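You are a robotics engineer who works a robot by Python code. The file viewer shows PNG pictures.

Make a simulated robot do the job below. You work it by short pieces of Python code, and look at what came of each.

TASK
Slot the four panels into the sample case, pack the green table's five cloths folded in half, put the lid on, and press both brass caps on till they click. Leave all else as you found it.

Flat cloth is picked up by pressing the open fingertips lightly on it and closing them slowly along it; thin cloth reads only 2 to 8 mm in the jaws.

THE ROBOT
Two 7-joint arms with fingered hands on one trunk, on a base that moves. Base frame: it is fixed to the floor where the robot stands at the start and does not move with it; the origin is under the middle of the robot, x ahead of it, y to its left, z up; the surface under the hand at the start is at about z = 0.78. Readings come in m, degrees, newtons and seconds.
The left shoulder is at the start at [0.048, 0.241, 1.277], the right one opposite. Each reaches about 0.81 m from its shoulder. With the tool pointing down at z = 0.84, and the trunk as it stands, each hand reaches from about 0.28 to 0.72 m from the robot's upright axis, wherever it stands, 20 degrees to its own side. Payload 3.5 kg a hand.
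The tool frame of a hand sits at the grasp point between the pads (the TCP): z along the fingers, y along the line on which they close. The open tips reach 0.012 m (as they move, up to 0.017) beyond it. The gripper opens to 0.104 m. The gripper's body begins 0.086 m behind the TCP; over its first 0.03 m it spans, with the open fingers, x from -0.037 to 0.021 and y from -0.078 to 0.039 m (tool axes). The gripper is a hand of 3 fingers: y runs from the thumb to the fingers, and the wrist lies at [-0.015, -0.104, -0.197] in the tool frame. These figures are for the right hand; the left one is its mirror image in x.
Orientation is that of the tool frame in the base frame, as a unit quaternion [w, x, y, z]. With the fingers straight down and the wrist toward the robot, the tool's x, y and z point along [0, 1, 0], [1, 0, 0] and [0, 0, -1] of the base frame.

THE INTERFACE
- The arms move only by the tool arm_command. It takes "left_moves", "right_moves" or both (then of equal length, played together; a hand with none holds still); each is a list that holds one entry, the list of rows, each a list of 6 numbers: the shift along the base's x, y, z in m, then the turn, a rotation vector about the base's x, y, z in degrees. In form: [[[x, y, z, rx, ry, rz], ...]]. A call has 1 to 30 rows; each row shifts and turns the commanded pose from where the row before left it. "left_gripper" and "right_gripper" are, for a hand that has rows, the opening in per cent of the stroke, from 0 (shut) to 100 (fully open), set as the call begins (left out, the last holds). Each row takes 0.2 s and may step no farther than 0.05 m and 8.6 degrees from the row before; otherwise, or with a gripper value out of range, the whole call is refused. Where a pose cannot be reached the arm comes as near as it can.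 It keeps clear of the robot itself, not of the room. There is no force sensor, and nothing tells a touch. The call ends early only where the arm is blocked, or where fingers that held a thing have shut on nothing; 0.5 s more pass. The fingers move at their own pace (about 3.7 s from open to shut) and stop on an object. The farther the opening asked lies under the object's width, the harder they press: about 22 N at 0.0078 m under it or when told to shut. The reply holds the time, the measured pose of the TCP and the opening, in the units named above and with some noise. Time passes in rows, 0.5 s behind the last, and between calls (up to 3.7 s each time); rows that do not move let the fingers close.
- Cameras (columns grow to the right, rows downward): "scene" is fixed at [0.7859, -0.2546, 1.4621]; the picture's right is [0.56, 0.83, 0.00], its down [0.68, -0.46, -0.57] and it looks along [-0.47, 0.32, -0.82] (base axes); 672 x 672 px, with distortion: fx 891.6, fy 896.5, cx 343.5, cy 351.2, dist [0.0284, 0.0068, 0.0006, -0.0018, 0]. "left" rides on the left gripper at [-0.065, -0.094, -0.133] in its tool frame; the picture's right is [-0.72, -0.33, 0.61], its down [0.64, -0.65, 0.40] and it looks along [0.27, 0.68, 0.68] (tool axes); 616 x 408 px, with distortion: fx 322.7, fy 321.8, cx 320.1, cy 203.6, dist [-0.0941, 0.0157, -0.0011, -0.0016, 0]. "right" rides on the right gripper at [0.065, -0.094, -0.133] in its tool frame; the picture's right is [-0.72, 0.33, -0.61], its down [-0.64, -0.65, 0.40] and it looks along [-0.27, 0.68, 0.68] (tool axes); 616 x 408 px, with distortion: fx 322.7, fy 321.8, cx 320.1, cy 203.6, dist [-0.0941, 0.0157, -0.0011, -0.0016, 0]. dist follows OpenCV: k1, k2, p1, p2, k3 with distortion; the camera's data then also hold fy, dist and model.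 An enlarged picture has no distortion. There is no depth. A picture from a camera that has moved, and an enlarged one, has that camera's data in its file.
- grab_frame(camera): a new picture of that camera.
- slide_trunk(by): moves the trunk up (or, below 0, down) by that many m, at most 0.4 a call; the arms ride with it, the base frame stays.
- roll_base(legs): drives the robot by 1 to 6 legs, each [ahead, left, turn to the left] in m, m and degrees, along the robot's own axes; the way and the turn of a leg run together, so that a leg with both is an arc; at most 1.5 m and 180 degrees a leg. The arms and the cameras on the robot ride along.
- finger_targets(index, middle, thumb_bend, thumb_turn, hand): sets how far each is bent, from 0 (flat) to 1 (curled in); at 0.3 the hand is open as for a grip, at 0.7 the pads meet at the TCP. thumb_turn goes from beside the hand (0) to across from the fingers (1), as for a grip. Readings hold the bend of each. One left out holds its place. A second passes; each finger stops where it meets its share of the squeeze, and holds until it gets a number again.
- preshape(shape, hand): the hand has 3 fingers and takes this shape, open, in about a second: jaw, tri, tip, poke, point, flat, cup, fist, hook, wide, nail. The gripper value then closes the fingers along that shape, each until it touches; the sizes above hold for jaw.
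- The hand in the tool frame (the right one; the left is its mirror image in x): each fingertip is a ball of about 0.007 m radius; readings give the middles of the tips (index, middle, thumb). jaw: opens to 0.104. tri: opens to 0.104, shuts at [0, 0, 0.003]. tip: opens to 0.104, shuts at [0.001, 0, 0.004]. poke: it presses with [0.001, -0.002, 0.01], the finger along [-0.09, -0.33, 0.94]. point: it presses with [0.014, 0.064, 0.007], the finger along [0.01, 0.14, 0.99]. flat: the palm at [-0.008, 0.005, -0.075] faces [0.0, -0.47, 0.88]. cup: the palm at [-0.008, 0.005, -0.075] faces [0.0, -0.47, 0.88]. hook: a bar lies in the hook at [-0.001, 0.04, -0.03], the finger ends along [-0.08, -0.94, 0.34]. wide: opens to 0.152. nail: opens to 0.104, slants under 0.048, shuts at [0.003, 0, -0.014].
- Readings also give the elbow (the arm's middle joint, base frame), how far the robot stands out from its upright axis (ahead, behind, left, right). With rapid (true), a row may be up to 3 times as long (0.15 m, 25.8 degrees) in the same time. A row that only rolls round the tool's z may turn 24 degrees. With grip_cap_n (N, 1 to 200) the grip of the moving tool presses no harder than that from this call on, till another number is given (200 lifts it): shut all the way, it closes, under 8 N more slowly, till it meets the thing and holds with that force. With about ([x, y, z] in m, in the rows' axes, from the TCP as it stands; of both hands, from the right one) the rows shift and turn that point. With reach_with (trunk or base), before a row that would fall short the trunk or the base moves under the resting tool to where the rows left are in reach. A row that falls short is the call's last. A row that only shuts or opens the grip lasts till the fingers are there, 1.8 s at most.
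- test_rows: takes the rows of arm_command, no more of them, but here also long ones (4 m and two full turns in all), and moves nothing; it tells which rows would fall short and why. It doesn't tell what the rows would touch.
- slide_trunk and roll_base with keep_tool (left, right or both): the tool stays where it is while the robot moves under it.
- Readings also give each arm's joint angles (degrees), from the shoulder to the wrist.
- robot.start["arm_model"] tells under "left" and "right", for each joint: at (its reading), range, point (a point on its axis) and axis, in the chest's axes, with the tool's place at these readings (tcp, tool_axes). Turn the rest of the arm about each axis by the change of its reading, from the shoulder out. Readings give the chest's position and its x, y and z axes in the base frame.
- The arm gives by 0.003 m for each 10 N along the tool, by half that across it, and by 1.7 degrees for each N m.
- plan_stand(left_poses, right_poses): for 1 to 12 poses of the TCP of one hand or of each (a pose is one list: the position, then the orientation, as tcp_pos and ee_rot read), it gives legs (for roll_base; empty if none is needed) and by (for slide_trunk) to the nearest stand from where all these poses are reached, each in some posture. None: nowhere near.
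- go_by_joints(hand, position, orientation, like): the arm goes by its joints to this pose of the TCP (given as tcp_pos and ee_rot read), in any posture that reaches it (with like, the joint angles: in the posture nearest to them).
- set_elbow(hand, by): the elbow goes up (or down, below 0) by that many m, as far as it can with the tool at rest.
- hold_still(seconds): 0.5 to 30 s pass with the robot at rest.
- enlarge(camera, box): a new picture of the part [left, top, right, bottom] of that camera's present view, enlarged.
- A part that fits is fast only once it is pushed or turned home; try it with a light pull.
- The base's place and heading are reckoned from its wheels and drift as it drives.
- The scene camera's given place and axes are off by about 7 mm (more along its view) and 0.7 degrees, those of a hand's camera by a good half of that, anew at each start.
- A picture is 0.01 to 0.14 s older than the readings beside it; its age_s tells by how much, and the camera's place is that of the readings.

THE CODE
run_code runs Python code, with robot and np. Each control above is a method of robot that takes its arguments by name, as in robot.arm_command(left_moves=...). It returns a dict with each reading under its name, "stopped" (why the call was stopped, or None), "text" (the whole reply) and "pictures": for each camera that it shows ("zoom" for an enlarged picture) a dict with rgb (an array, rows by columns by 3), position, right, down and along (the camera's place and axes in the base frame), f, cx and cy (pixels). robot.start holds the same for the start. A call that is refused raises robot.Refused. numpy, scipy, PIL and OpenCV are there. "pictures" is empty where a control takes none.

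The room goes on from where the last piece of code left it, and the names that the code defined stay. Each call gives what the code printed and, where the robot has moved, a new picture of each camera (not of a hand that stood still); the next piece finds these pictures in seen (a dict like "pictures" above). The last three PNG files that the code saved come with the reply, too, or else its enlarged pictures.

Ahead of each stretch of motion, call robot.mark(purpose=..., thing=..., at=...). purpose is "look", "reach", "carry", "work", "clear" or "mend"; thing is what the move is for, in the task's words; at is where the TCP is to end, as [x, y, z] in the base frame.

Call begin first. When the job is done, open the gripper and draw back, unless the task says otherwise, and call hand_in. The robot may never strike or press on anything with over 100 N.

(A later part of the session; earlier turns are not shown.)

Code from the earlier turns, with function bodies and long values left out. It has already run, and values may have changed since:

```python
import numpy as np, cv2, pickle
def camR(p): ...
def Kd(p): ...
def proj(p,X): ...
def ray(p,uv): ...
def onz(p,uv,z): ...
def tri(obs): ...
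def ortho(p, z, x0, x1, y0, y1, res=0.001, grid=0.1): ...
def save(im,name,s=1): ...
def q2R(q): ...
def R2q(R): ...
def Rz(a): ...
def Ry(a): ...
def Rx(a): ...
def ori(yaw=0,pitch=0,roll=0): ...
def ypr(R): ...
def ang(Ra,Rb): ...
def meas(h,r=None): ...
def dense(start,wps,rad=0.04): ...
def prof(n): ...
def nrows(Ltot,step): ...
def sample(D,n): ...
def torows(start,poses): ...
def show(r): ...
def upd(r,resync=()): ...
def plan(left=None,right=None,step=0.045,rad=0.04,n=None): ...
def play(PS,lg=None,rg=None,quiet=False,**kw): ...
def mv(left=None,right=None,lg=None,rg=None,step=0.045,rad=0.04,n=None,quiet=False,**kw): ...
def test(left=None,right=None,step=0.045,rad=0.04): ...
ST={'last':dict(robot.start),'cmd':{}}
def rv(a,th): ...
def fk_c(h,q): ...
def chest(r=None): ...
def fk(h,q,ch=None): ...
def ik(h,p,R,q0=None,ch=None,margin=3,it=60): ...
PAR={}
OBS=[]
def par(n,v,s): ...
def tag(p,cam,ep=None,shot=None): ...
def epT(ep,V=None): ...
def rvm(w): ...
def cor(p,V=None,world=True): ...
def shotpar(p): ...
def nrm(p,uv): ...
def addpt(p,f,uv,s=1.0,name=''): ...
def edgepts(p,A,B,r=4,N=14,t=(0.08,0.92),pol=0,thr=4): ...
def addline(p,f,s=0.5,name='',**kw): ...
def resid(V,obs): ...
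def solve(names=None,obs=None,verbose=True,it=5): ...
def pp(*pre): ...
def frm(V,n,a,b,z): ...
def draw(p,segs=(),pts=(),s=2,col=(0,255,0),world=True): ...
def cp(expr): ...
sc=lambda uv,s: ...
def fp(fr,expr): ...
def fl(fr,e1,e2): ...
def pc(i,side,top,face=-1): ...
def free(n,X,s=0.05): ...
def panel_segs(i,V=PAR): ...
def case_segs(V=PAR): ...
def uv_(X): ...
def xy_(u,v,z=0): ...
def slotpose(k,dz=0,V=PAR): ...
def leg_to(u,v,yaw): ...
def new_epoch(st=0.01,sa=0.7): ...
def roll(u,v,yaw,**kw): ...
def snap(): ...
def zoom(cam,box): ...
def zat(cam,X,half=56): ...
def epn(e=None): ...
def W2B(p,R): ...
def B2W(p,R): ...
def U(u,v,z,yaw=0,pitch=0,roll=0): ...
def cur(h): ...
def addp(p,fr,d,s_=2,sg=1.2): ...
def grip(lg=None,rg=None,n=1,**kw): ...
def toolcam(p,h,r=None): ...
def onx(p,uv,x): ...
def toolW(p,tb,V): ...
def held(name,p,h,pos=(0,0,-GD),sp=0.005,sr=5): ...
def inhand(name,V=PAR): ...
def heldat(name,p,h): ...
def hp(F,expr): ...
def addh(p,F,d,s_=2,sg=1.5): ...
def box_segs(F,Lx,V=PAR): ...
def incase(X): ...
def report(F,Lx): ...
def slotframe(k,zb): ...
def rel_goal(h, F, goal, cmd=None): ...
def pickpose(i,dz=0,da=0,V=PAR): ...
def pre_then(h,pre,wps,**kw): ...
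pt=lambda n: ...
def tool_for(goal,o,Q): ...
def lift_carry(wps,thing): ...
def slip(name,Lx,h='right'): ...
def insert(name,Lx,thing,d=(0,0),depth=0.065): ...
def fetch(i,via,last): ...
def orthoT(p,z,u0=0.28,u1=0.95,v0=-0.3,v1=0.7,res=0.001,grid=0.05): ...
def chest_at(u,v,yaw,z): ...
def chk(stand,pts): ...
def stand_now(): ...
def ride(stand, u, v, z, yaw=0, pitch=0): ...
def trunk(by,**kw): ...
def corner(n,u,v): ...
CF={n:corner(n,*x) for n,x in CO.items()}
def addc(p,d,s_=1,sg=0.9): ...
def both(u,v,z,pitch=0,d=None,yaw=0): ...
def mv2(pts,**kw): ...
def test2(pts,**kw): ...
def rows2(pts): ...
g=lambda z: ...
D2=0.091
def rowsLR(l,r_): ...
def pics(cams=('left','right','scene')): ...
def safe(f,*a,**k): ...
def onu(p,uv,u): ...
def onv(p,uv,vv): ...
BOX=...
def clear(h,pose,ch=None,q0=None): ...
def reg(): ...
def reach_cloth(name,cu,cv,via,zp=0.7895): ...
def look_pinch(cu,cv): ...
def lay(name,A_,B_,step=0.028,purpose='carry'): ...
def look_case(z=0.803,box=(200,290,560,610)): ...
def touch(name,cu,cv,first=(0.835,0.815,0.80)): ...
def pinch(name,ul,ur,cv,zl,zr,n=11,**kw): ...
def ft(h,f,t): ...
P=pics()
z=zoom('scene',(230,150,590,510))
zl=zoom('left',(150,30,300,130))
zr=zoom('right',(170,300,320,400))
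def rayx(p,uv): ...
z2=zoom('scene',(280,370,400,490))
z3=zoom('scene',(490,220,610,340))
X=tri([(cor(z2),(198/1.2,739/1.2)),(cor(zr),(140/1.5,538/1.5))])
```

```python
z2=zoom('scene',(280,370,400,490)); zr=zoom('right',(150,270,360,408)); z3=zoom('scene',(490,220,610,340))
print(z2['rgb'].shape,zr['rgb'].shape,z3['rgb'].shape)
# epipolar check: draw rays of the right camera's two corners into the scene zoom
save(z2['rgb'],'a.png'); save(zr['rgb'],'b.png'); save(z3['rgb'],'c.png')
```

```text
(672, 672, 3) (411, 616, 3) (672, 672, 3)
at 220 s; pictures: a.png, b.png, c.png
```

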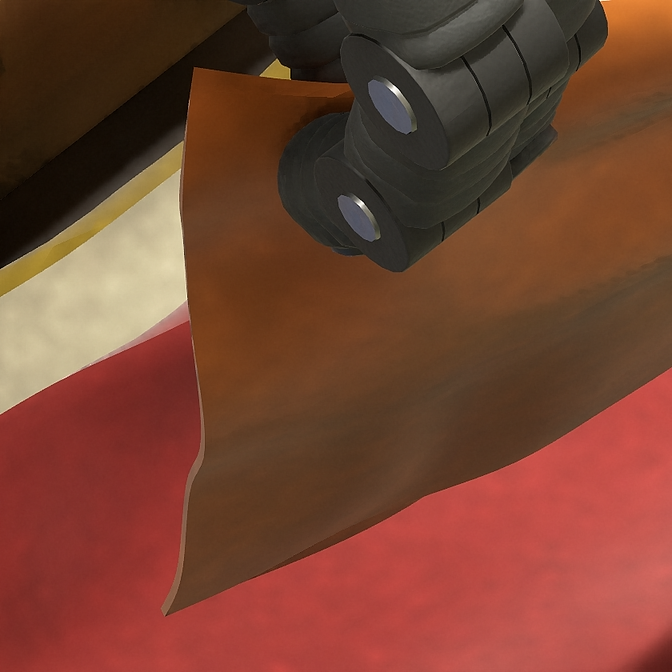

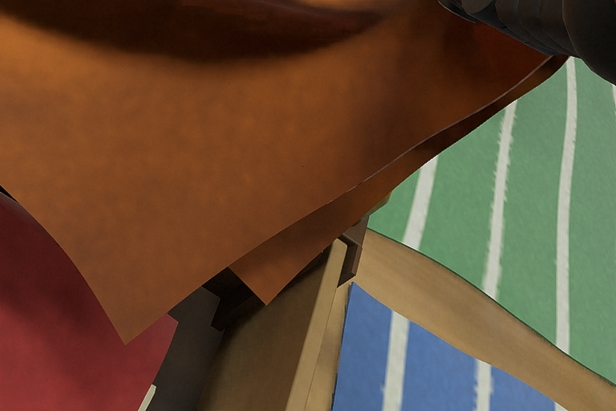

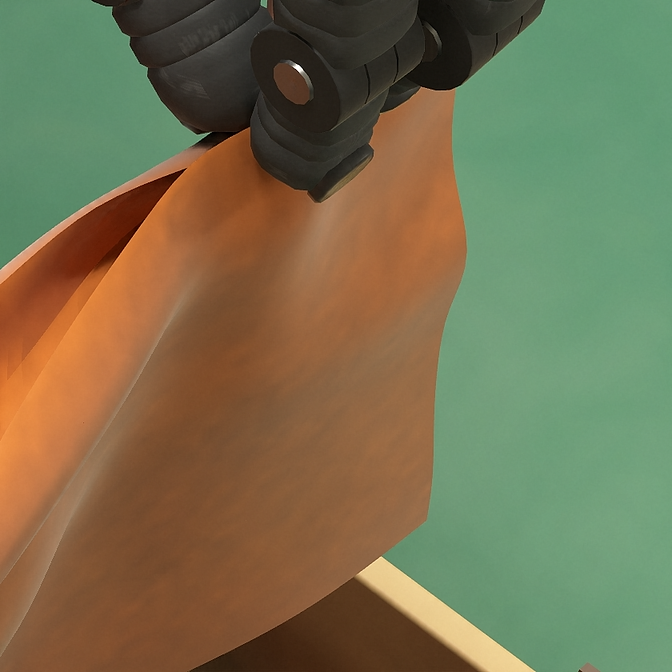

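```python
edge=[(127,345),(100,303),(75,262),(50,232),(20,203),(0,186)]
for sp in [(280,570),(340,544),(400,512)]:
    best=[]
    for i in range(len(edge)-1):
        for t in np.linspace(0,1,8):
            e=np.array(edge[i])*(1-t)+np.array(edge[i+1])*t
            X,res=tri([(cor(z2),sp),(cor(zr),e)])
            best.append((np.abs(res).sum(),np.round(uv_(X),4),e.round()))
    print(sp,min(best,key=lambda b:b[0]))
for v in (0.025,0.032,0.04):
    print('far L',np.round(onv(cor(z3),(427,520),v),4),'near L',np.round(onv(cor(P['left']),(745/2,822/2),v),4))
```

```text
(280, 570) (np.float64(4.3999999999999995), array([ 0.4948, -0.1798,  0.8602]), array([104., 309.]))
(340, 544) (np.float64(5.300000000000001), array([ 0.498 , -0.1719,  0.8615]), array([ 86., 280.]))
(400, 512) (np.float64(3.3), array([ 0.5007, -0.1632,  0.863 ]), array([ 64., 249.]))
far L [0.5406 0.025  0.9132] near L [0.4481 0.025  0.9549]
far L [0.5375 0.032  0.9038] near L [0.4552 0.032  0.9437]
far L [0.5339 0.04   0.8931] near L [0.4632 0.04   0.931 ]
at 220 s; pictures: none, as the robot has not moved
```

```python
za=zoom('left',(300,210,390,290)); zb=zoom('right',(0,0,102,68)); zc=zoom('scene',(505,205,585,285))
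save(za['rgb'],'a.png',1.4); save(zb['rgb'],'b.png',1.4); save(zc['rgb'],'c.png',1.3)
r=ST['last']; print(r['left_bend'],r['left_fingertips'],r['right_bend'],r['right_fingertips'])
```

```text
[0.65, 0.69, 0.73, 1.0] [[-0.0058, 0.0114, 0.0053], [0.0107, 0.0074, 0.0041], [-0.0059, -0.002, 0.0016]] [0.67, 0.71, 0.72, 1.0] [[0.0065, 0.01, 0.0039], [-0.0105, 0.0058, 0.0028], [0.0029, -0.0042, 0.002]]
at 220 s; pictures: a.png, b.png, c.png
```

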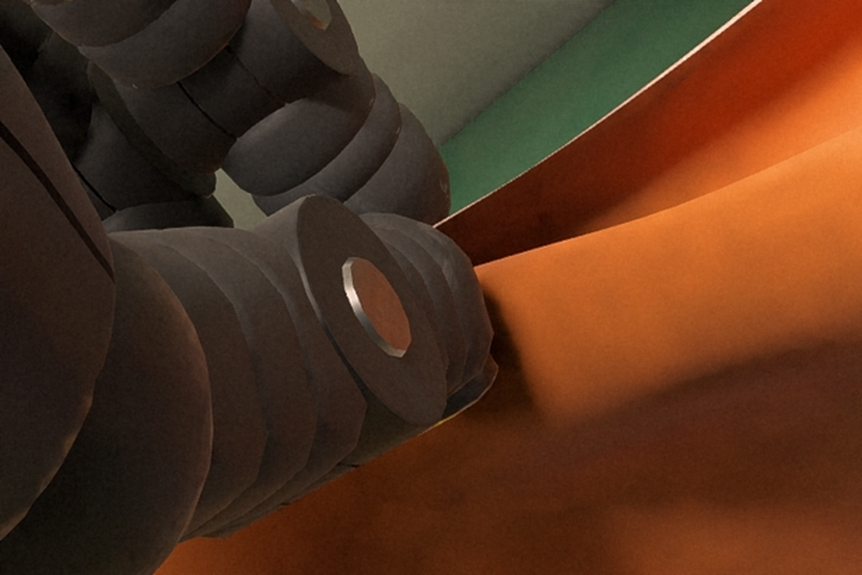

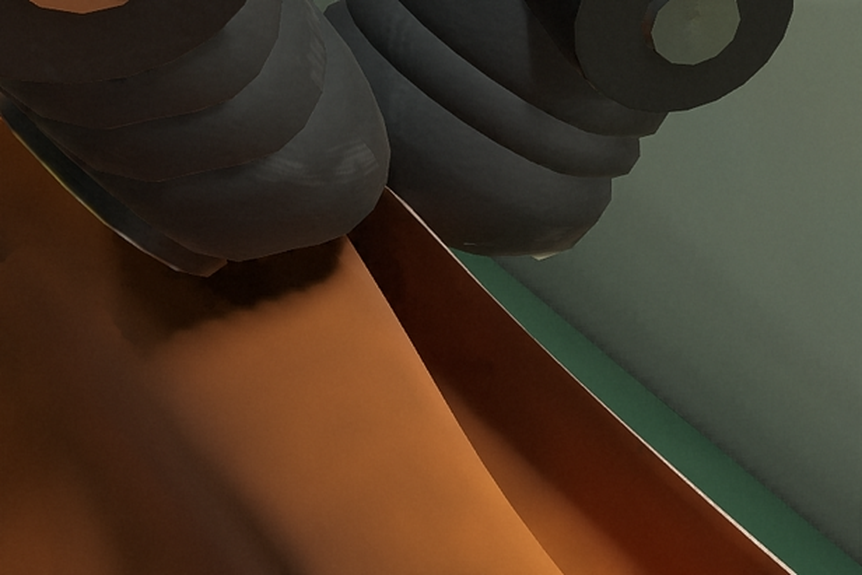

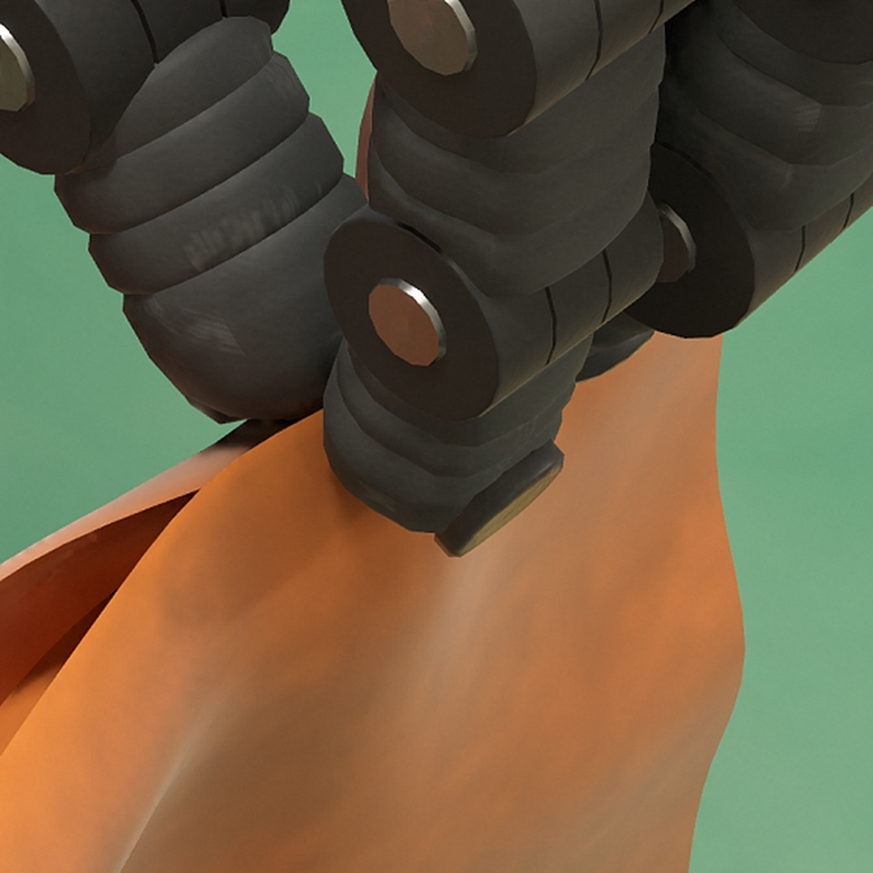

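```python
P=pics()
eL=[(746,833),(790,790),(830,748),(865,717),(900,690),(1000,633),(1100,574),(1230,502)]
eR=[(378,776),(335,715),(290,672),(230,615),(160,552),(80,488),(0,428)]
for u in (0.485,0.495,0.505):
    print('u',u)
    print(' L',[tuple(np.round(onu(cor(P['left']),np.array(e)/2,u)[1:],3).tolist()) for e in eL])
    print(' R',[tuple(np.round(onu(cor(P['right']),np.array(e)/2,u)[1:],3).tolist()) for e in eR])
    print(' far(scene)',[tuple(np.round(onu(cor(z),np.array(e)/1.5,u+0.015)[1:],3).tolist()) for e in [(222,921),(360,855),(470,790),(600,700),(700,618),(770,555),(860,515),(940,458)]])
print(' left side edge',[tuple(np.round(onu(cor(P['left']),np.array(e)/2,0.495)[1:],3).tolist()) for e in [(590,600),(650,685),(700,757),(735,816)]])
```

```text
u 0.485
 L [(0.066, 0.89), (0.04, 0.899), (0.018, 0.907), (0.002, 0.911), (-0.012, 0.913), (-0.045, 0.909), (-0.076, 0.906), (-0.115, 0.898)]
 R [(-0.185, 0.87), (-0.159, 0.887), (-0.139, 0.894), (-0.115, 0.901), (-0.09, 0.908), (-0.065, 0.911), (-0.041, 0.912)]
 far(scene) [(-0.204, 0.888), (-0.155, 0.86), (-0.111, 0.843), (-0.056, 0.829), (-0.011, 0.826), (0.021, 0.828), (0.071, 0.8), (0.116, 0.791)]
u 0.495
 L [(0.076, 0.874), (0.048, 0.883), (0.025, 0.892), (0.007, 0.896), (-0.008, 0.898), (-0.043, 0.894), (-0.078, 0.891), (-0.12, 0.882)]
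 R [(-0.192, 0.852), (-0.163, 0.871), (-0.141, 0.878), (-0.115, 0.886), (-0.088, 0.893), (-0.061, 0.896), (-0.035, 0.897)]
 far(scene) [(-0.212, 0.914), (-0.165, 0.887), (-0.124, 0.87), (-0.071, 0.857), (-0.028, 0.855), (0.002, 0.856), (0.051, 0.83), (0.093, 0.821)]
u 0.505
 L [(0.086, 0.857), (0.057, 0.867), (0.031, 0.877), (0.013, 0.881), (-0.004, 0.884), (-0.042, 0.88), (-0.079, 0.876), (-0.125, 0.867)]
 R [(-0.198, 0.834), (-0.167, 0.854), (-0.144, 0.862), (-0.116, 0.871), (-0.086, 0.878), (-0.057, 0.882), (-0.029, 0.883)]
 far(scene) [(-0.22, 0.94), (-0.175, 0.914), (-0.136, 0.898), (-0.085, 0.886), (-0.045, 0.883), (-0.016, 0.885), (0.03, 0.86), (0.071, 0.851)]
 left side edge [(0.03, 1.0), (0.042, 0.963), (0.056, 0.924), (0.071, 0.886)]
at 220 s; pictures: none, as the robot has not moved
```

```python
c_=-0.105
A_=[(0.512,c_,0.955,10),(0.572,c_,0.938,8)]
B_=[(0.572,c_,.934,8),(0.569,c_,.927,7),(0.559,c_,.915,6),(0.541,c_,.901,4),(0.518,c_,.887,2),(0.495,c_,.872,0),(0.476,c_,.857,-3),(0.462,c_,.844,-5),(0.455,c_,.834,-7)]
assert test2(A_+B_)
lay('orange',A_,B_)
look_case(0.815)
```

```text
8 rows: every row is in reach
left fingertips at the last pose, as now bent (base frame): [[0.467, 0.058, 0.828], [0.46, 0.074, 0.829], [0.455, 0.057, 0.833]]
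right fingertips at the last pose, as now bent (base frame): [[0.497, -0.11, 0.829], [0.496, -0.127, 0.831], [0.484, -0.115, 0.833]]
t 223.8 stopped: None base [0.076, -0.112, 9.3] chest [0.0915, -0.1102, 1.3288]
  left [0.4554 0.0617 0.8337] ypr [10.4 -7.1 -0.2] w 0.0 err mm [-0.5  0.3 -0.4] deg 0.3 J [10.8, 13.4, -37.4, 98.9, -3.7, -73.8, 41.4] elb [0.127, 0.193, 1.036]
  right [ 0.4881 -0.1176  0.8344] ypr [10.5 -6.8 -0. ] w 0.0 err mm [-0.5  0.   0.3] deg 0.2 J [17.1, 12.5, -46.7, 94.9, -2.9, -74.6, 47.6] elb [0.249, -0.374, 1.043]
at 224 s; pictures: scene, right, left, a.png, b.png
```

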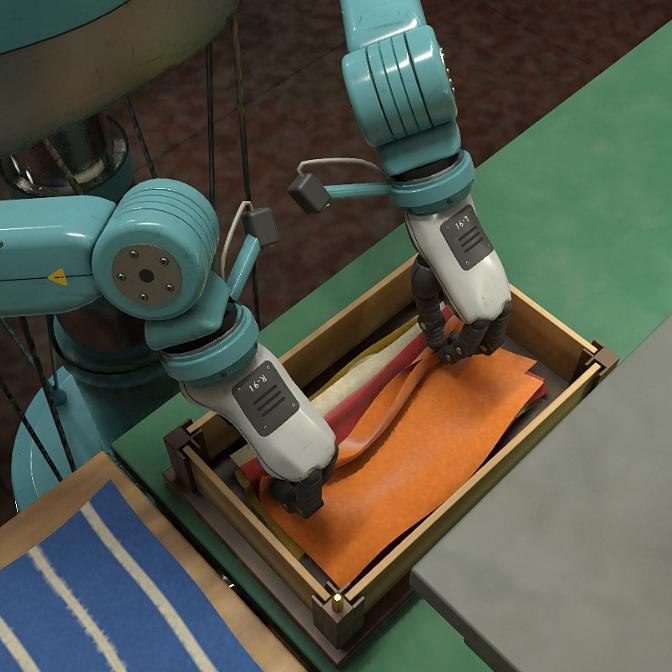

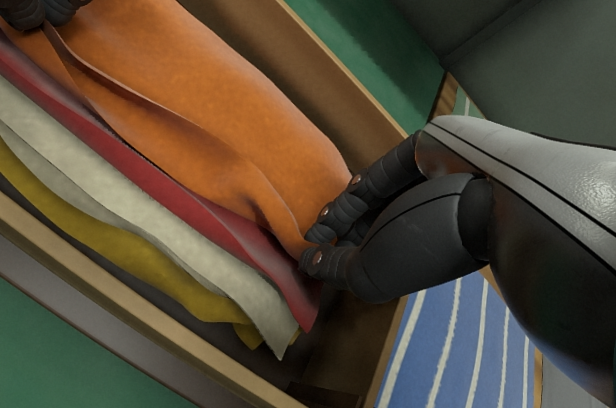

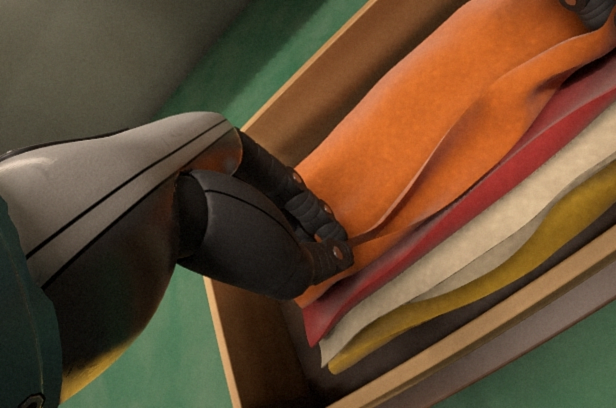

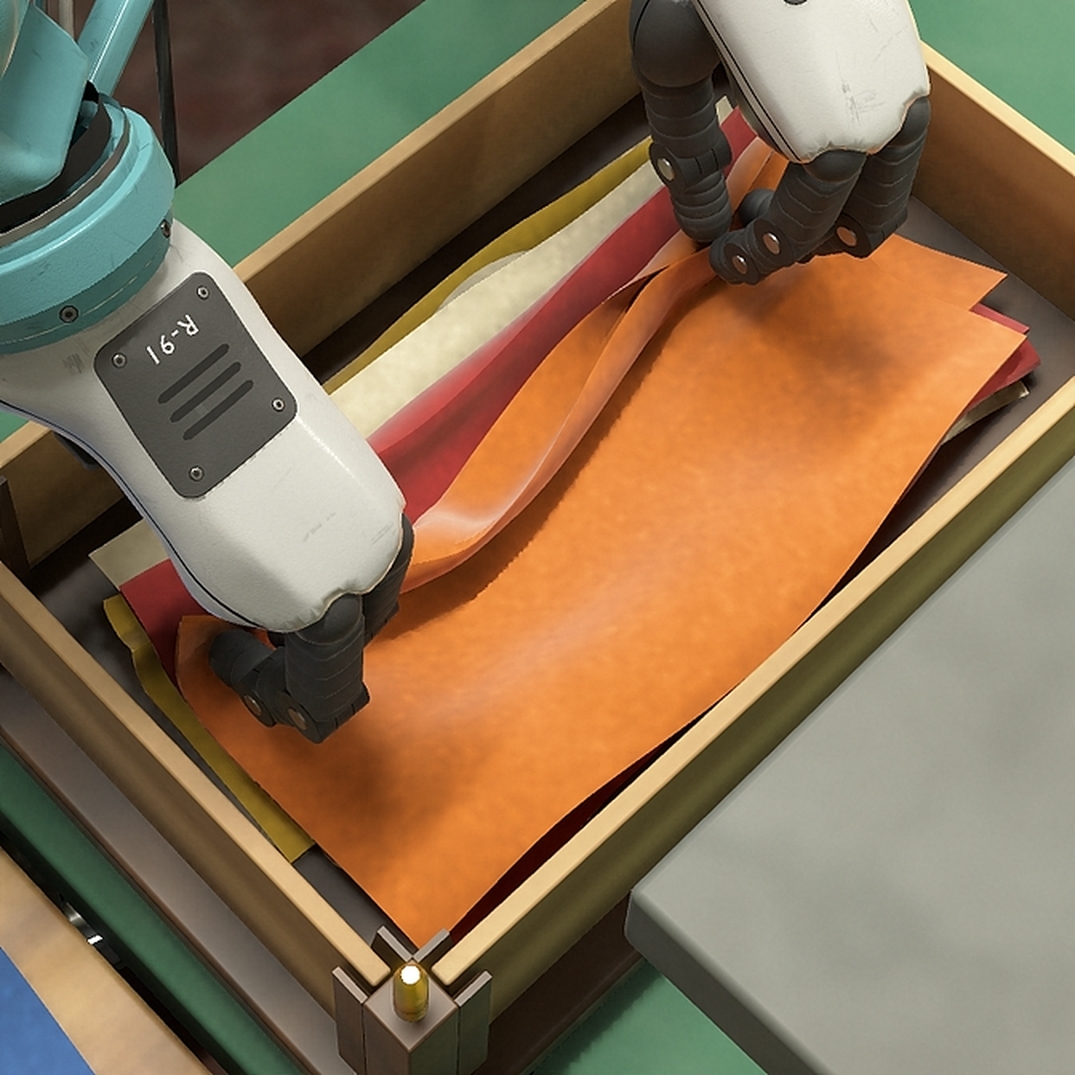

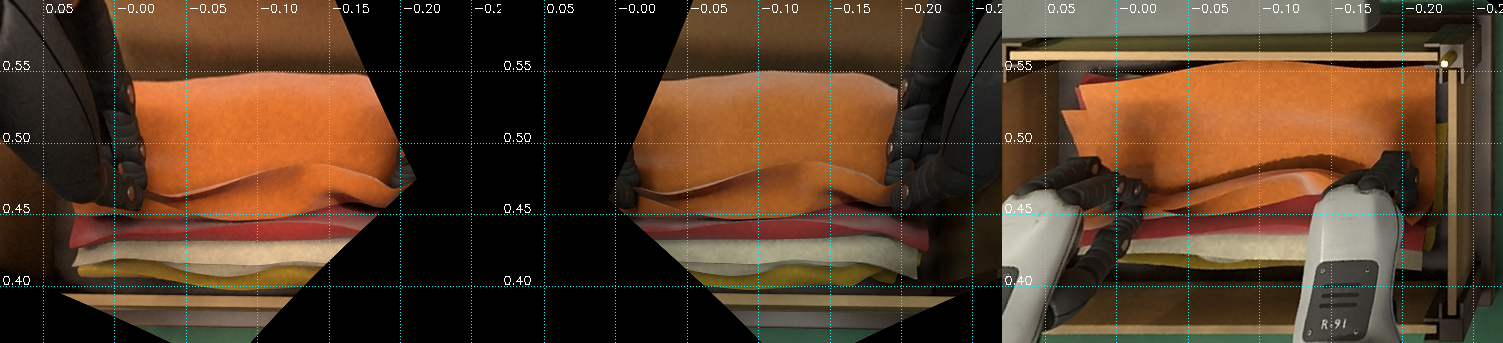

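```python
L=[(0.450,c_+D2+0.001,0.832,0,-9),(0.443,c_+D2+0.003,0.830,0,-11),(0.438,c_+D2+0.005,0.829,0,-13)]
R=[(0.450,c_-D2,0.832,0,-9),(0.443,c_-D2,0.830,0,-11),(0.438,c_-D2,0.829,0,-13)]
print(test([U(*p) for p in L],[U(*p) for p in R])['text'][:80])
robot.mark(purpose='work',thing='the orange cloth',at=list(map(float,U(*R[-1])[0])))
safe(play,rowsLR(L,R))
look_case(0.817)
```

```text
1 rows: every row is in reach
left fingertips at the last pose, as now bent (base frame): [[0.449, 0.06, 0.822], [0.442, 0.076, 0.823], [0.437, 0.059, 0.828]]
right fingertips at the last pose, as now bent (base frame): [[0.48, -0.113, 0.823], [0.479, -0.13, 0.825], [0.467, -0.118, 0.828]]
every row is in reach
left fingertips at the last pose, as now bent (base frame)
t 224.9 stopped: None base [0.076, -0.112, 9.3] chest [0.0915, -0.1101, 1.3288]
  left [0.4381 0.0637 0.8291] ypr [ 10.5 -13.    0.1] w 0.0 err mm [-0.2  0.4 -0. ] deg 0.2 J [11.2, 13.4, -36.4, 98.7, 0.7, -78.6, 39.4] elb [0.129, 0.194, 1.037]
  right [ 0.4716 -0.1207  0.8295] ypr [ 10.5 -12.8  -0. ] w 0.0 err mm [-0.2 -0.   0.4] deg 0.3 J [17.4, 11.9, -45.8, 94.4, 1.6, -78.8, 45.5] elb [0.25, -0.371, 1.043]
at 225 s; pictures: scene, right, left, a.png, b.png
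```

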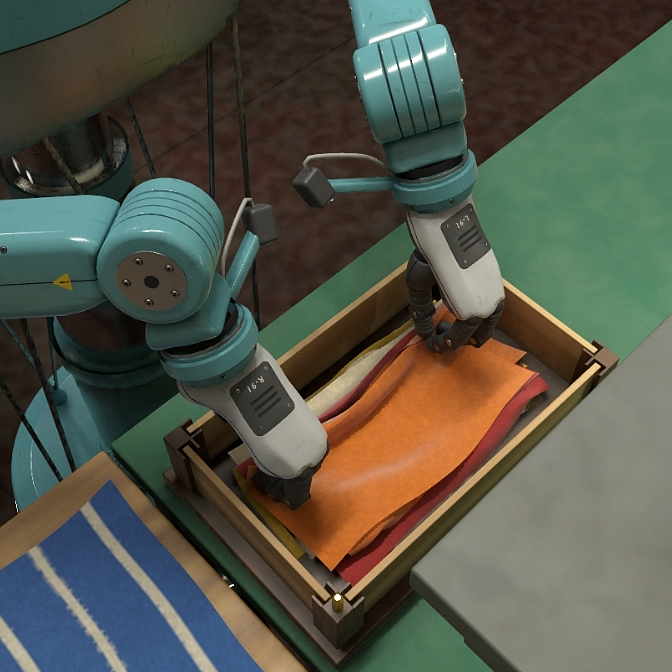

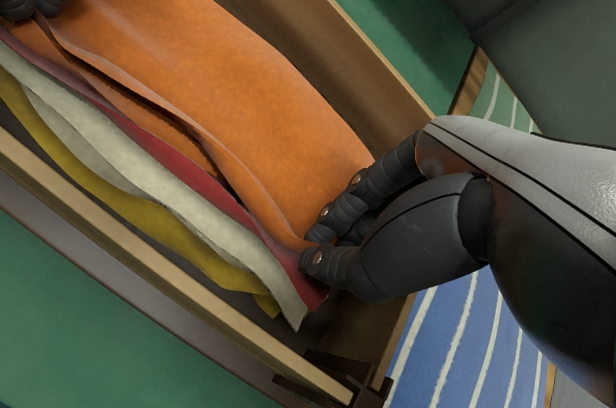

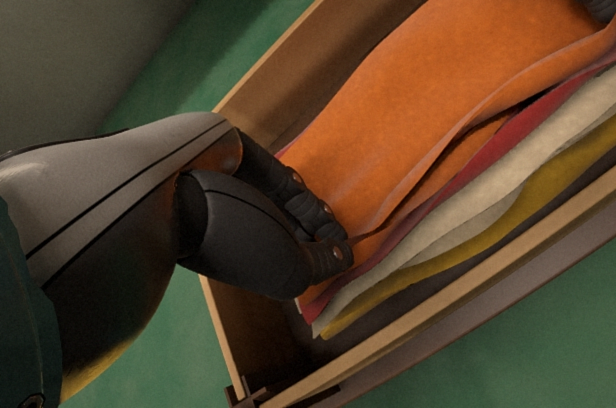

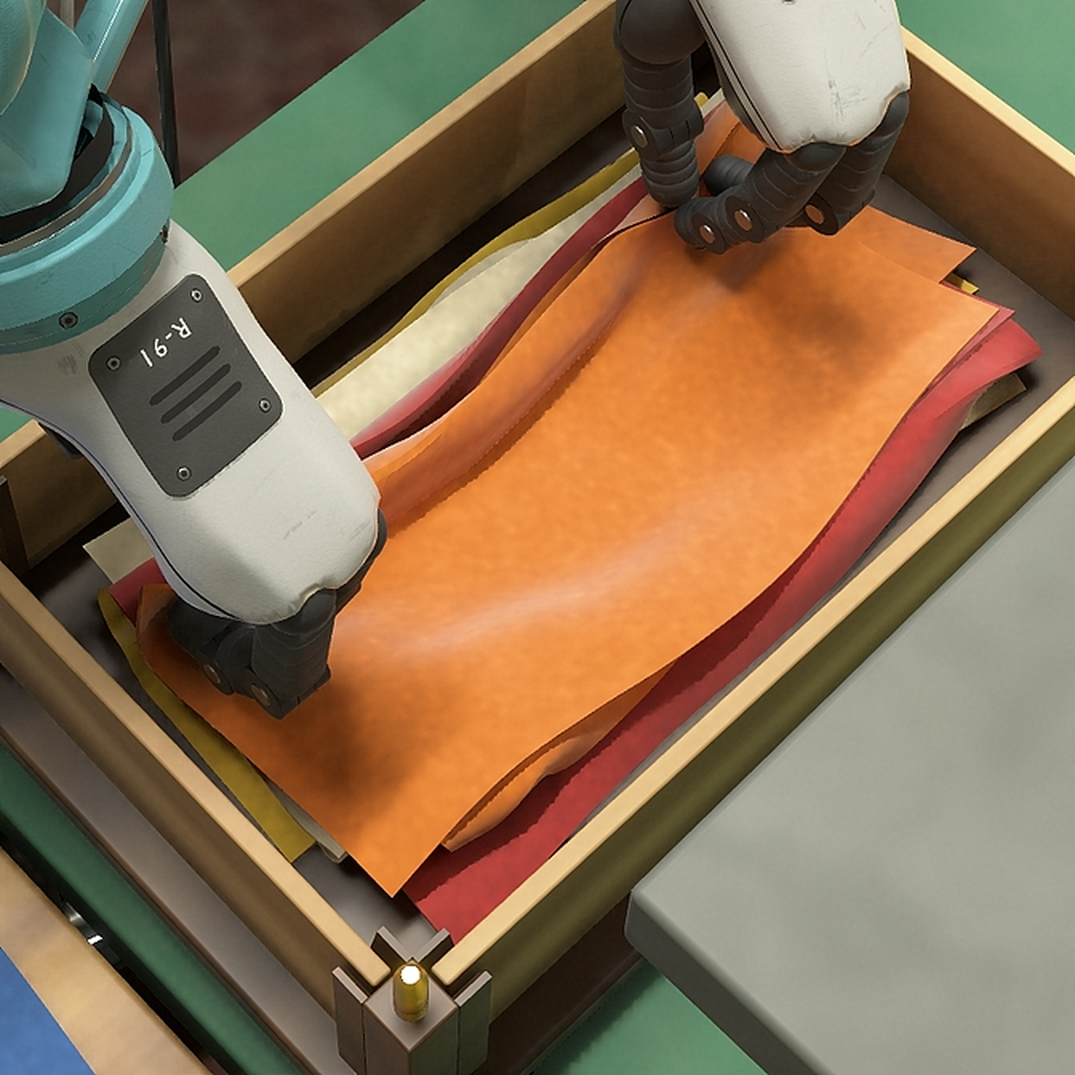

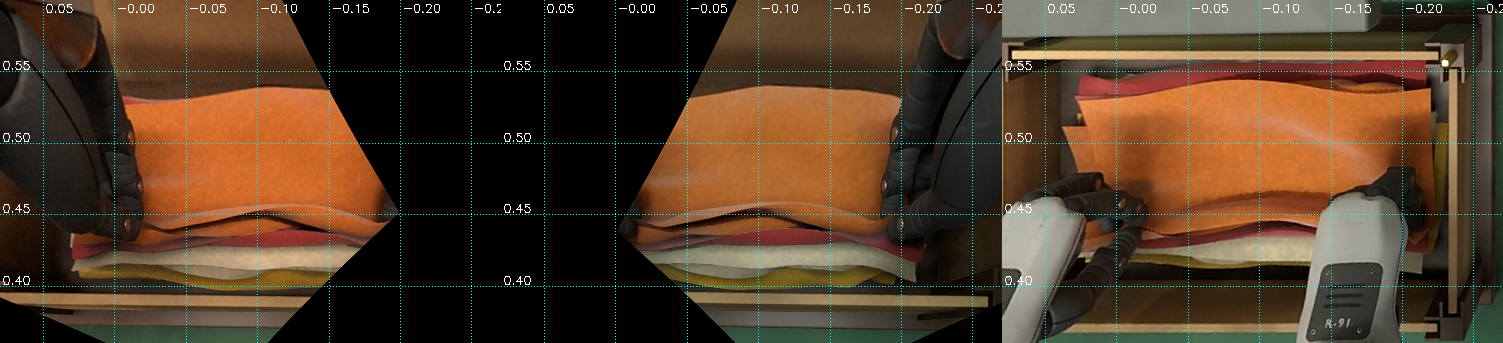

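```python
tr=[(0.438,0.831,-13,0),(0.439,0.833,-13,0),(0.440,0.837,-12,0),(0.442,0.845,-10,0),(0.446,0.858,-7,0),(0.452,0.876,-3,0),(0.458,0.898,1,0.002),(0.464,0.922,5,0.005),(0.470,0.945,8,0.008),(0.476,0.964,10,0.011),(0.48,0.975,12,0.012)]
L=[(u,c_+D2+0.005*max(0,1-i/7)+dv*0,z,0,p) for i,(u,z,p,dv) in enumerate(tr)]
R=[(u,c_-D2,z,0,p) for (u,z,p,dv) in tr]
robot.mark(purpose='clear',thing='the orange cloth',at=list(map(float,U(*R[-1])[0])))
safe(play,rowsLR(L,R),55,55)
look_case(0.82)
```

```text
t 227.6 stopped: None base [0.0759, -0.112, 9.3] chest [0.0916, -0.1102, 1.3282]
  left [0.4803 0.0661 0.9747] ypr [10.4 11.8 -0. ] w 0.0561 err mm [-0.2  0.2 -0.4] deg 0.2 J [11.6, 16.1, -38.2, 122.7, -14.2, -82.5, 41.8] elb [0.128, 0.207, 1.039]
  right [ 0.5133 -0.1128  0.9755] ypr [10.6 12.  -0.1] w 0.0561 err mm [0.2 0.3 0.4] deg 0.3 J [18.8, 15.5, -47.5, 118.6, -14.0, -84.6, 48.0] elb [0.258, -0.388, 1.048]
at 228 s; pictures: scene, right, left, a.png, b.png
```

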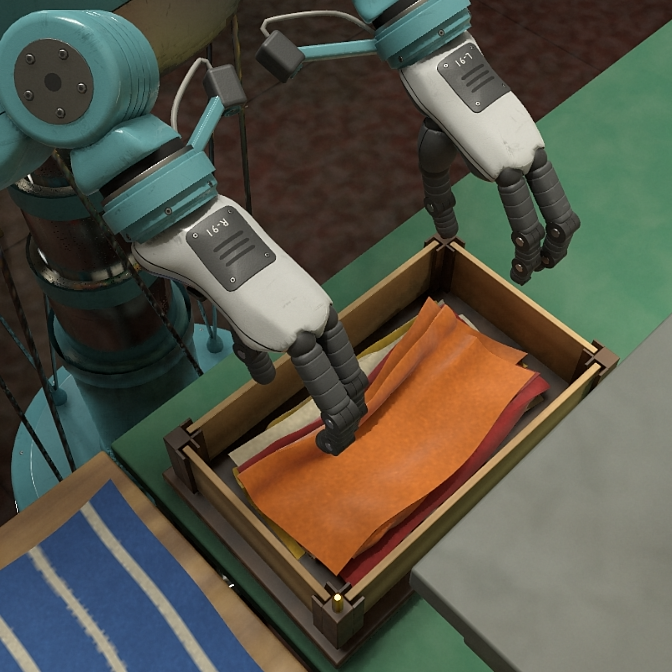

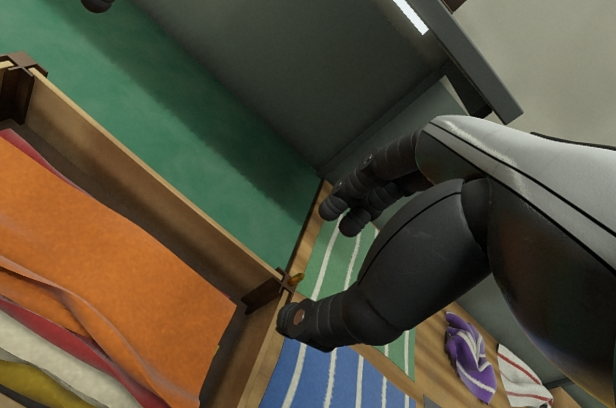

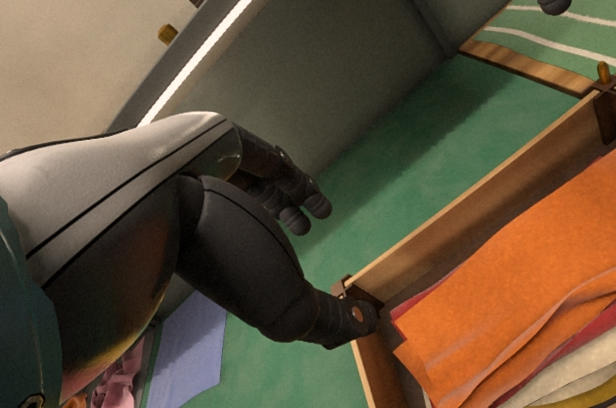

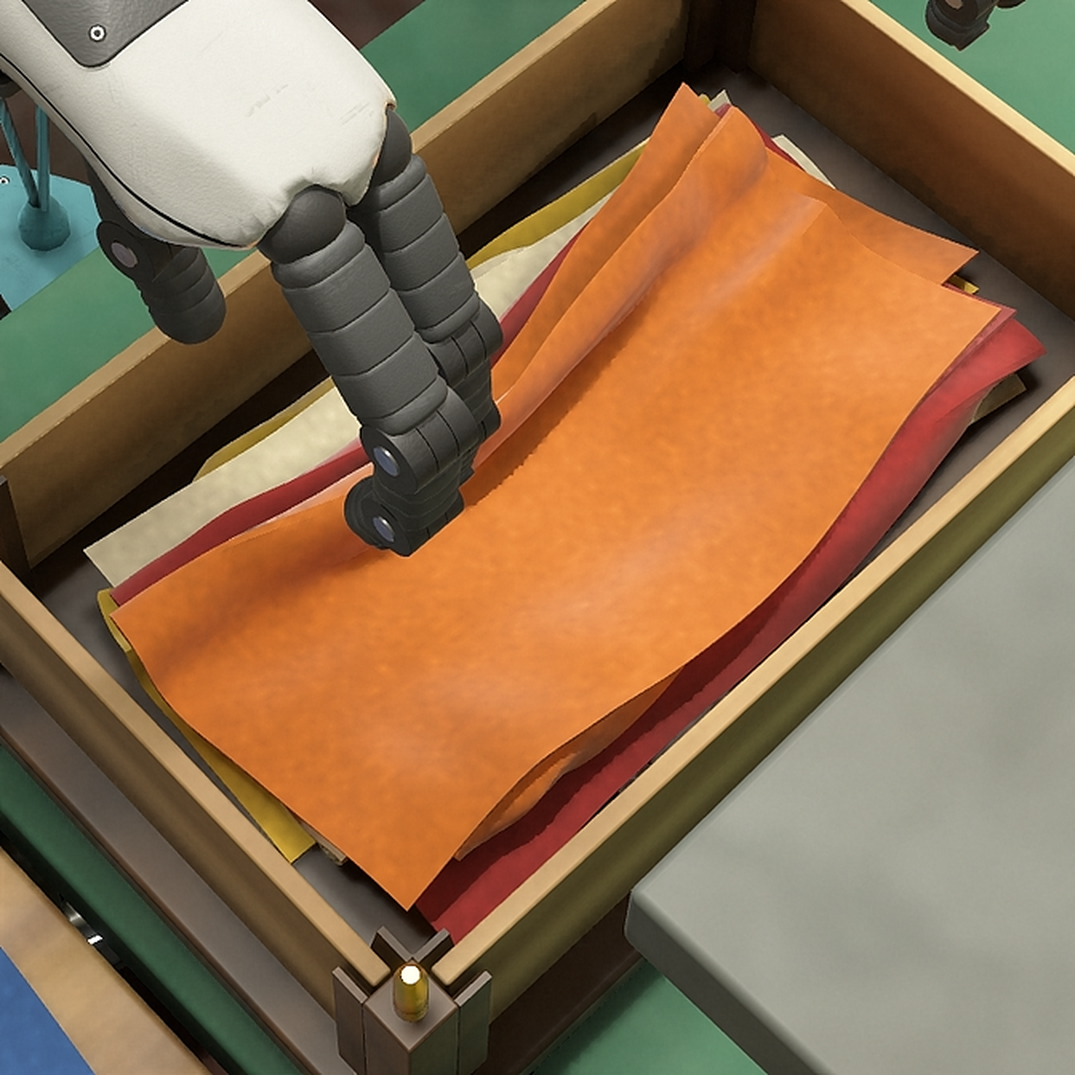

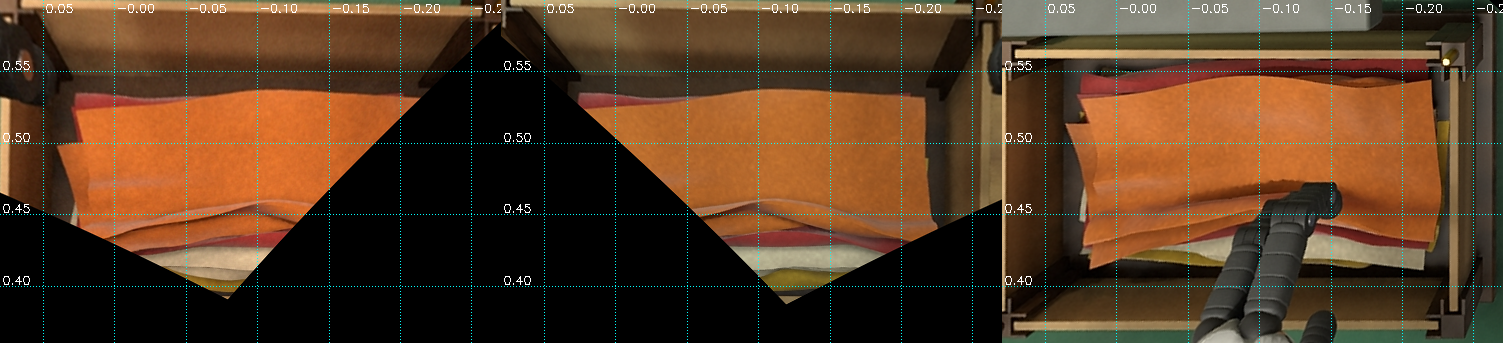

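```python
b={k:uv_(CF[k](PAR)) for k in ['bNL','bNR','bFL','bFR']}
print(b,np.mean(list(b.values()),0))
pts=[(0.65,0.472,0.895,22),(0.72,0.472,0.845,15),(0.752,0.472,0.79,0),(0.685,0.472,0.92,26),(0.598,0.472,0.932,22)]
for st in [(0.138,0.162+0.29,0,1.26),(0.135,0.41,0,1.26),(0.135,0.41,5,1.26),(0.135,0.40,7,1.26),(0.125,0.43,3,1.26)]:
    print(st); chk(st,pts)
print(BOX)
```

```text
{'bNL': array([0.6235, 0.5981, 0.7829]), 'bNR': array([0.6211, 0.3511, 0.7829]), 'bFL': array([0.877 , 0.594 , 0.7829]), 'bFR': array([0.877 , 0.345 , 0.7829])} [0.7497 0.472  0.7829]
(0.138, 0.45199999999999996, 0, 1.26)
(0.138, 0.45199999999999996, 0, 1.26) ['0/109/35 0/105/31 ', '0/84/31 0/80/27 ', '0/52/25 0/46/21 ', '0/106/35 0/102/30 ', '0/124/20 0/120/24 ']
(0.135, 0.41, 0, 1.26)
(0.135, 0.41, 0, 1.26) ['0/111/33 0/100/27 ', '0/86/36 0/74/23 ', '0/54/29 0/33/15 ', '0/108/36 0/96/26 ', '0/126/18 0/115/27 ']
(0.135, 0.41, 5, 1.26)
(0.135, 0.41, 5, 1.26) ['0/107/37 0/105/29 ', '0/80/31 0/80/26 ', '0/43/23 0/48/21 ', '0/103/36 0/101/29 ', '0/122/22 0/119/25 ']
(0.135, 0.4, 7, 1.26)
(0.135, 0.4, 7, 1.26) ['0/105/37 0/105/29 ', '0/78/31 0/81/27 ', '0/38/22 0/50/22 ', '0/101/36 0/102/29 ', '0/121/23 0/119/25 ']
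(0.125, 0.43, 3, 1.26)
(0.125, 0.43, 3, 1.26) ['0/105/36 0/103/30 ', '0/78/30 0/78/27 ', '0/40/22 0/42/20 ', '0/101/35 0/100/30 ', '0/121/23 0/118/26 ']
{'shelf': ((0.64, -0.28, 1.066), (0.92, 0.64, 1.104)), 'farwall': ((0.564, -0.252, 0.78), (0.581, 0.064, 0.857)), 'nearwall': ((0.384, -0.252, 0.78), (0.396, 0.064, 0.857)), 'lwall': ((0.384, 0.052, 0.78), (0.581, 0.064, 0.857)), 'rwall': ((0.384, -0.252, 0.78), (0.581, -0.24, 0.857)), 'pinN': ((0.388, 0.052, 0.78), (0.397, 0.061, 0.877)), 'pinF': ((0.568, -0.248, 0.78), (0.577, -0.239, 0.877))}
at 228 s; pictures: none, as the robot has not moved
```

```python
robot.mark(purpose='reach',thing='the blue cloth',at=list(map(float,both(0.752,0.472,0.79,0)[1][0])))
roll(0.135,0.415,4)
trunk(-0.068)
print(cur('left'),cur('right'))
```

```text
leg [0.099 0.529 5.038]
t 230.9 stopped: None base [0.0664, 0.4145, 13.7] chest [0.0824, 0.4181, 1.3282]
  left [0.4552 0.6257 0.9747] ypr [15.1 11.9 -0. ] w 0.0561 err mm [0. 0. 0.] deg 0.0 J [11.6, 16.2, -38.1, 122.7, -14.1, -82.6, 41.8] elb [0.093, 0.737, 1.039]
  right [0.5025 0.4496 0.9752] ypr [15.4 12.  -0.1] w 0.0561 err mm [0. 0. 0.] deg 0.0 J [18.7, 15.5, -47.5, 118.7, -14.0, -84.6, 48.0] elb [0.271, 0.154, 1.047]
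[]
base uv [0.136  0.3971 0.    ] 3.8999999999999986 [0.49, 0.24, 0.38, 0.37]
t 232.3 stopped: None base [0.0663, 0.4148, 13.7] chest [0.0951, 0.4209, 1.2603]
  left [0.4552 0.625  0.9078] ypr [14.9 11.9 -0. ] w 0.0561 err mm [0. 0. 0.] deg 0.0 J [2.4, 1.8, -26.6, 125.3, -20.7, -77.7, 24.0] elb [0.069, 0.659, 0.956]
  right [0.5024 0.4493 0.9081] ypr [15.2 12.  -0.1] w 0.0561 err mm [0. 0. 0.] deg 0.0 J [5.9, 0.4, -32.9, 121.2, -23.3, -78.5, 27.4] elb [0.197, 0.213, 0.957]
(array([0.5555, 0.5406, 0.9077]), array([ 4.6095, 11.8681, -0.0018])) (array([0.5704, 0.3592, 0.908 ]), array([ 4.8676, 12.0329, -0.0502]))
at 232 s; pictures: scene, right, left
```

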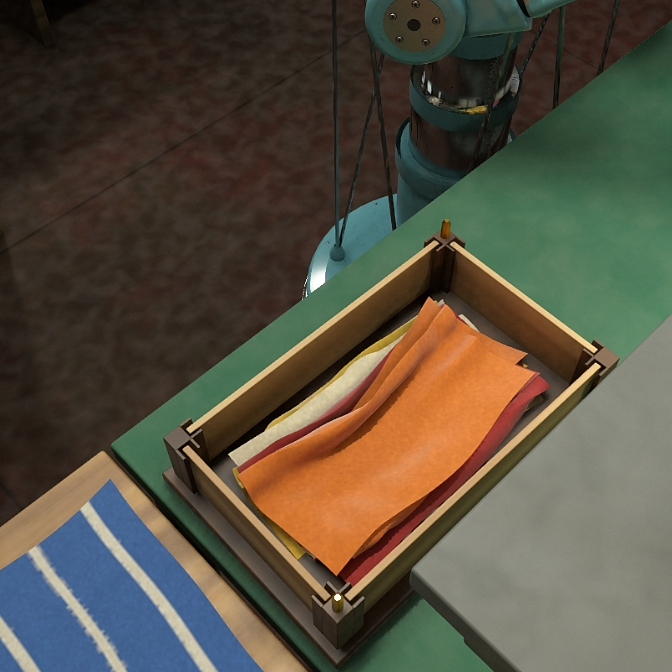

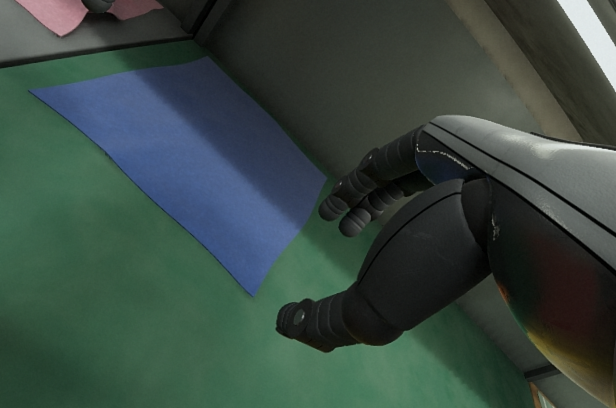

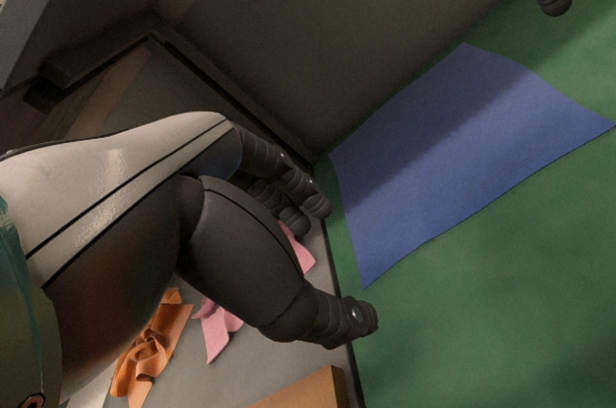

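```python
P9=snap()
addc(P9['right'],{'bNL':(29,90),'bFL':(207,56.5),'bFR':(326.5,178),'bNR':(254,297)},1,1.0)
addc(P9['left'],{'bNL':(363.5,289.5),'bFL':(329.5,154),'bFR':(463.5,42.5)},1,1.0)
reg()
print(cur('left'),cur('right'),stand_now())
a=orthoT(P9['left'],0.783,0.60,0.90,0.32,0.63,0.0005,0.025); b=orthoT(P9['right'],0.783,0.60,0.90,0.32,0.63,0.0005,0.025)
save(np.hstack([a,b]),'a.png')
```

```text
rms 0.95 n 7
e9_x=-0.0022(0.0016), e9_y=0.0093(0.0008), e9_z=-0.0002(0.0003), e9_a=-0.1518(0.1726)
(array([0.5557, 0.5478, 0.9076]), array([ 4.9955, 11.8681, -0.0018])) (array([0.5719, 0.3666, 0.9079]), array([ 5.2535, 12.0329, -0.0502])) (np.float64(0.13637019801140432), np.float64(0.40801359510252233), np.float64(3.7482063405209693))
at 232 s; pictures: a.png
```

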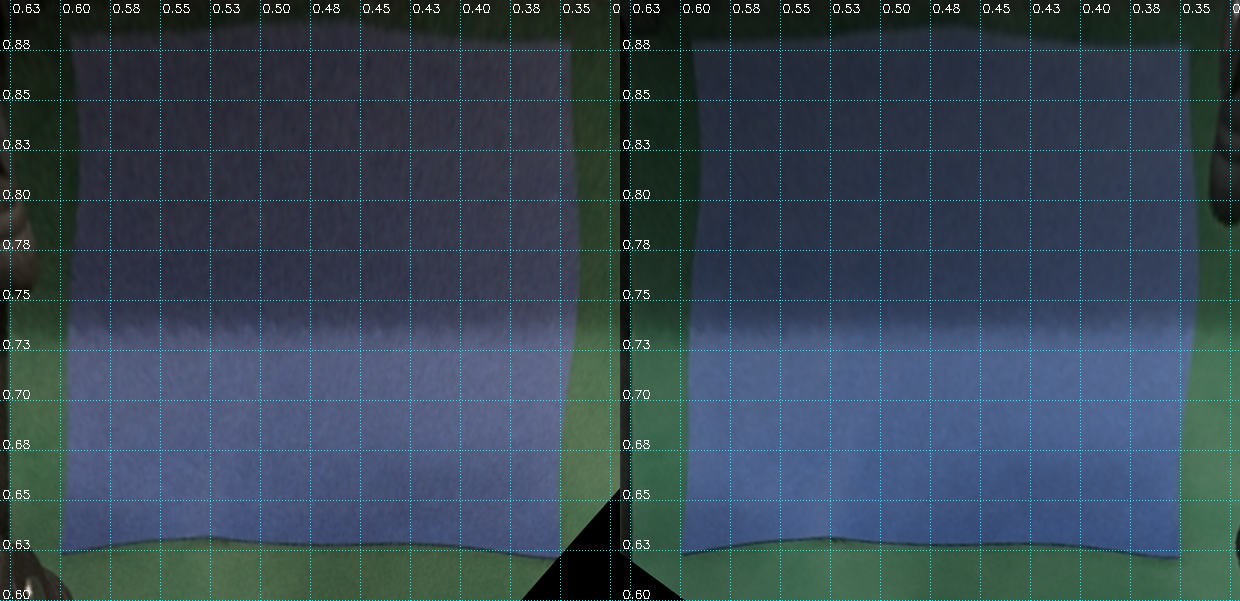

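```python
cv=0.468; ul,ur=0.747,0.7425
vl=[(0.645,cv+D2-0.004,0.895,2.5,22),(0.712,cv+D2,0.845,0.5,15),(ul-0.001,cv+D2,0.805,0,2)]
vr=[(0.648,cv-D2-0.004,0.895,2.5,22),(0.710,cv-D2,0.845,0.5,15),(ur-0.001,cv-D2,0.805,0,2)]
PS=plan([U(*p) for p in vl],[U(*p) for p in vr],step=0.04,rad=0.04)
E=rowsLR([(ul,cv+D2,z,0,0.1) for z in (0.797,0.7925,0.7895)],[(ur,cv-D2,z,0,0.1) for z in (0.797,0.793,0.7903)])
PS={h:list(PS[h])+list(E[h]) for h in PS}
test([U(*p) for p in vl]+[E['left'][-1]],[U(*p) for p in vr]+[E['right'][-1]])
robot.mark(purpose='reach',thing='the blue cloth',at=list(map(float,E['right'][-1][0])))
safe(play,PS)
r=ST['last']; print(r['left_fingertips'],r['right_fingertips'])
look_pinch(0.75,cv)
```

```text
8 rows: every row is in reach
left fingertips at the last pose, as now bent (base frame): [[0.677, 0.669, 0.785], [0.675, 0.686, 0.785], [0.605, 0.663, 0.786]]
right fingertips at the last pose, as now bent (base frame): [[0.702, 0.501, 0.786], [0.706, 0.484, 0.786], [0.632, 0.482, 0.787]]
t 235.0 stopped: None base [0.0664, 0.4148, 13.7] chest [0.0945, 0.4209, 1.2608]
  left [0.6419 0.6693 0.7913] ypr [10.2  0.2  0.1] w 0.0567 err mm [0.3 0.3 1.6] deg 0.3 J [46.1, 3.2, -38.3, 49.4, 8.8, -49.6, 29.5] elb [0.266, 0.71, 1.046]
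  right [0.6686 0.4894 0.7921] ypr [10.1  0.3 -0.2] w 0.0561 err mm [-0.1  0.4  1.6] deg 0.3 J [44.6, -1.3, -41.2, 51.6, -1.5, -55.9, 45.0] elb [0.369, 0.267, 1.0409]
[[-0.0058, 0.0351, 0.0041], [0.0106, 0.0349, 0.0028], [0.0001, -0.0369, 0.0034]] [[0.0066, 0.0356, 0.0049], [-0.0116, 0.0355, 0.004], [0.0003, -0.0361, 0.003]]
at 235 s; pictures: scene, right, left, a.png, b.png
```

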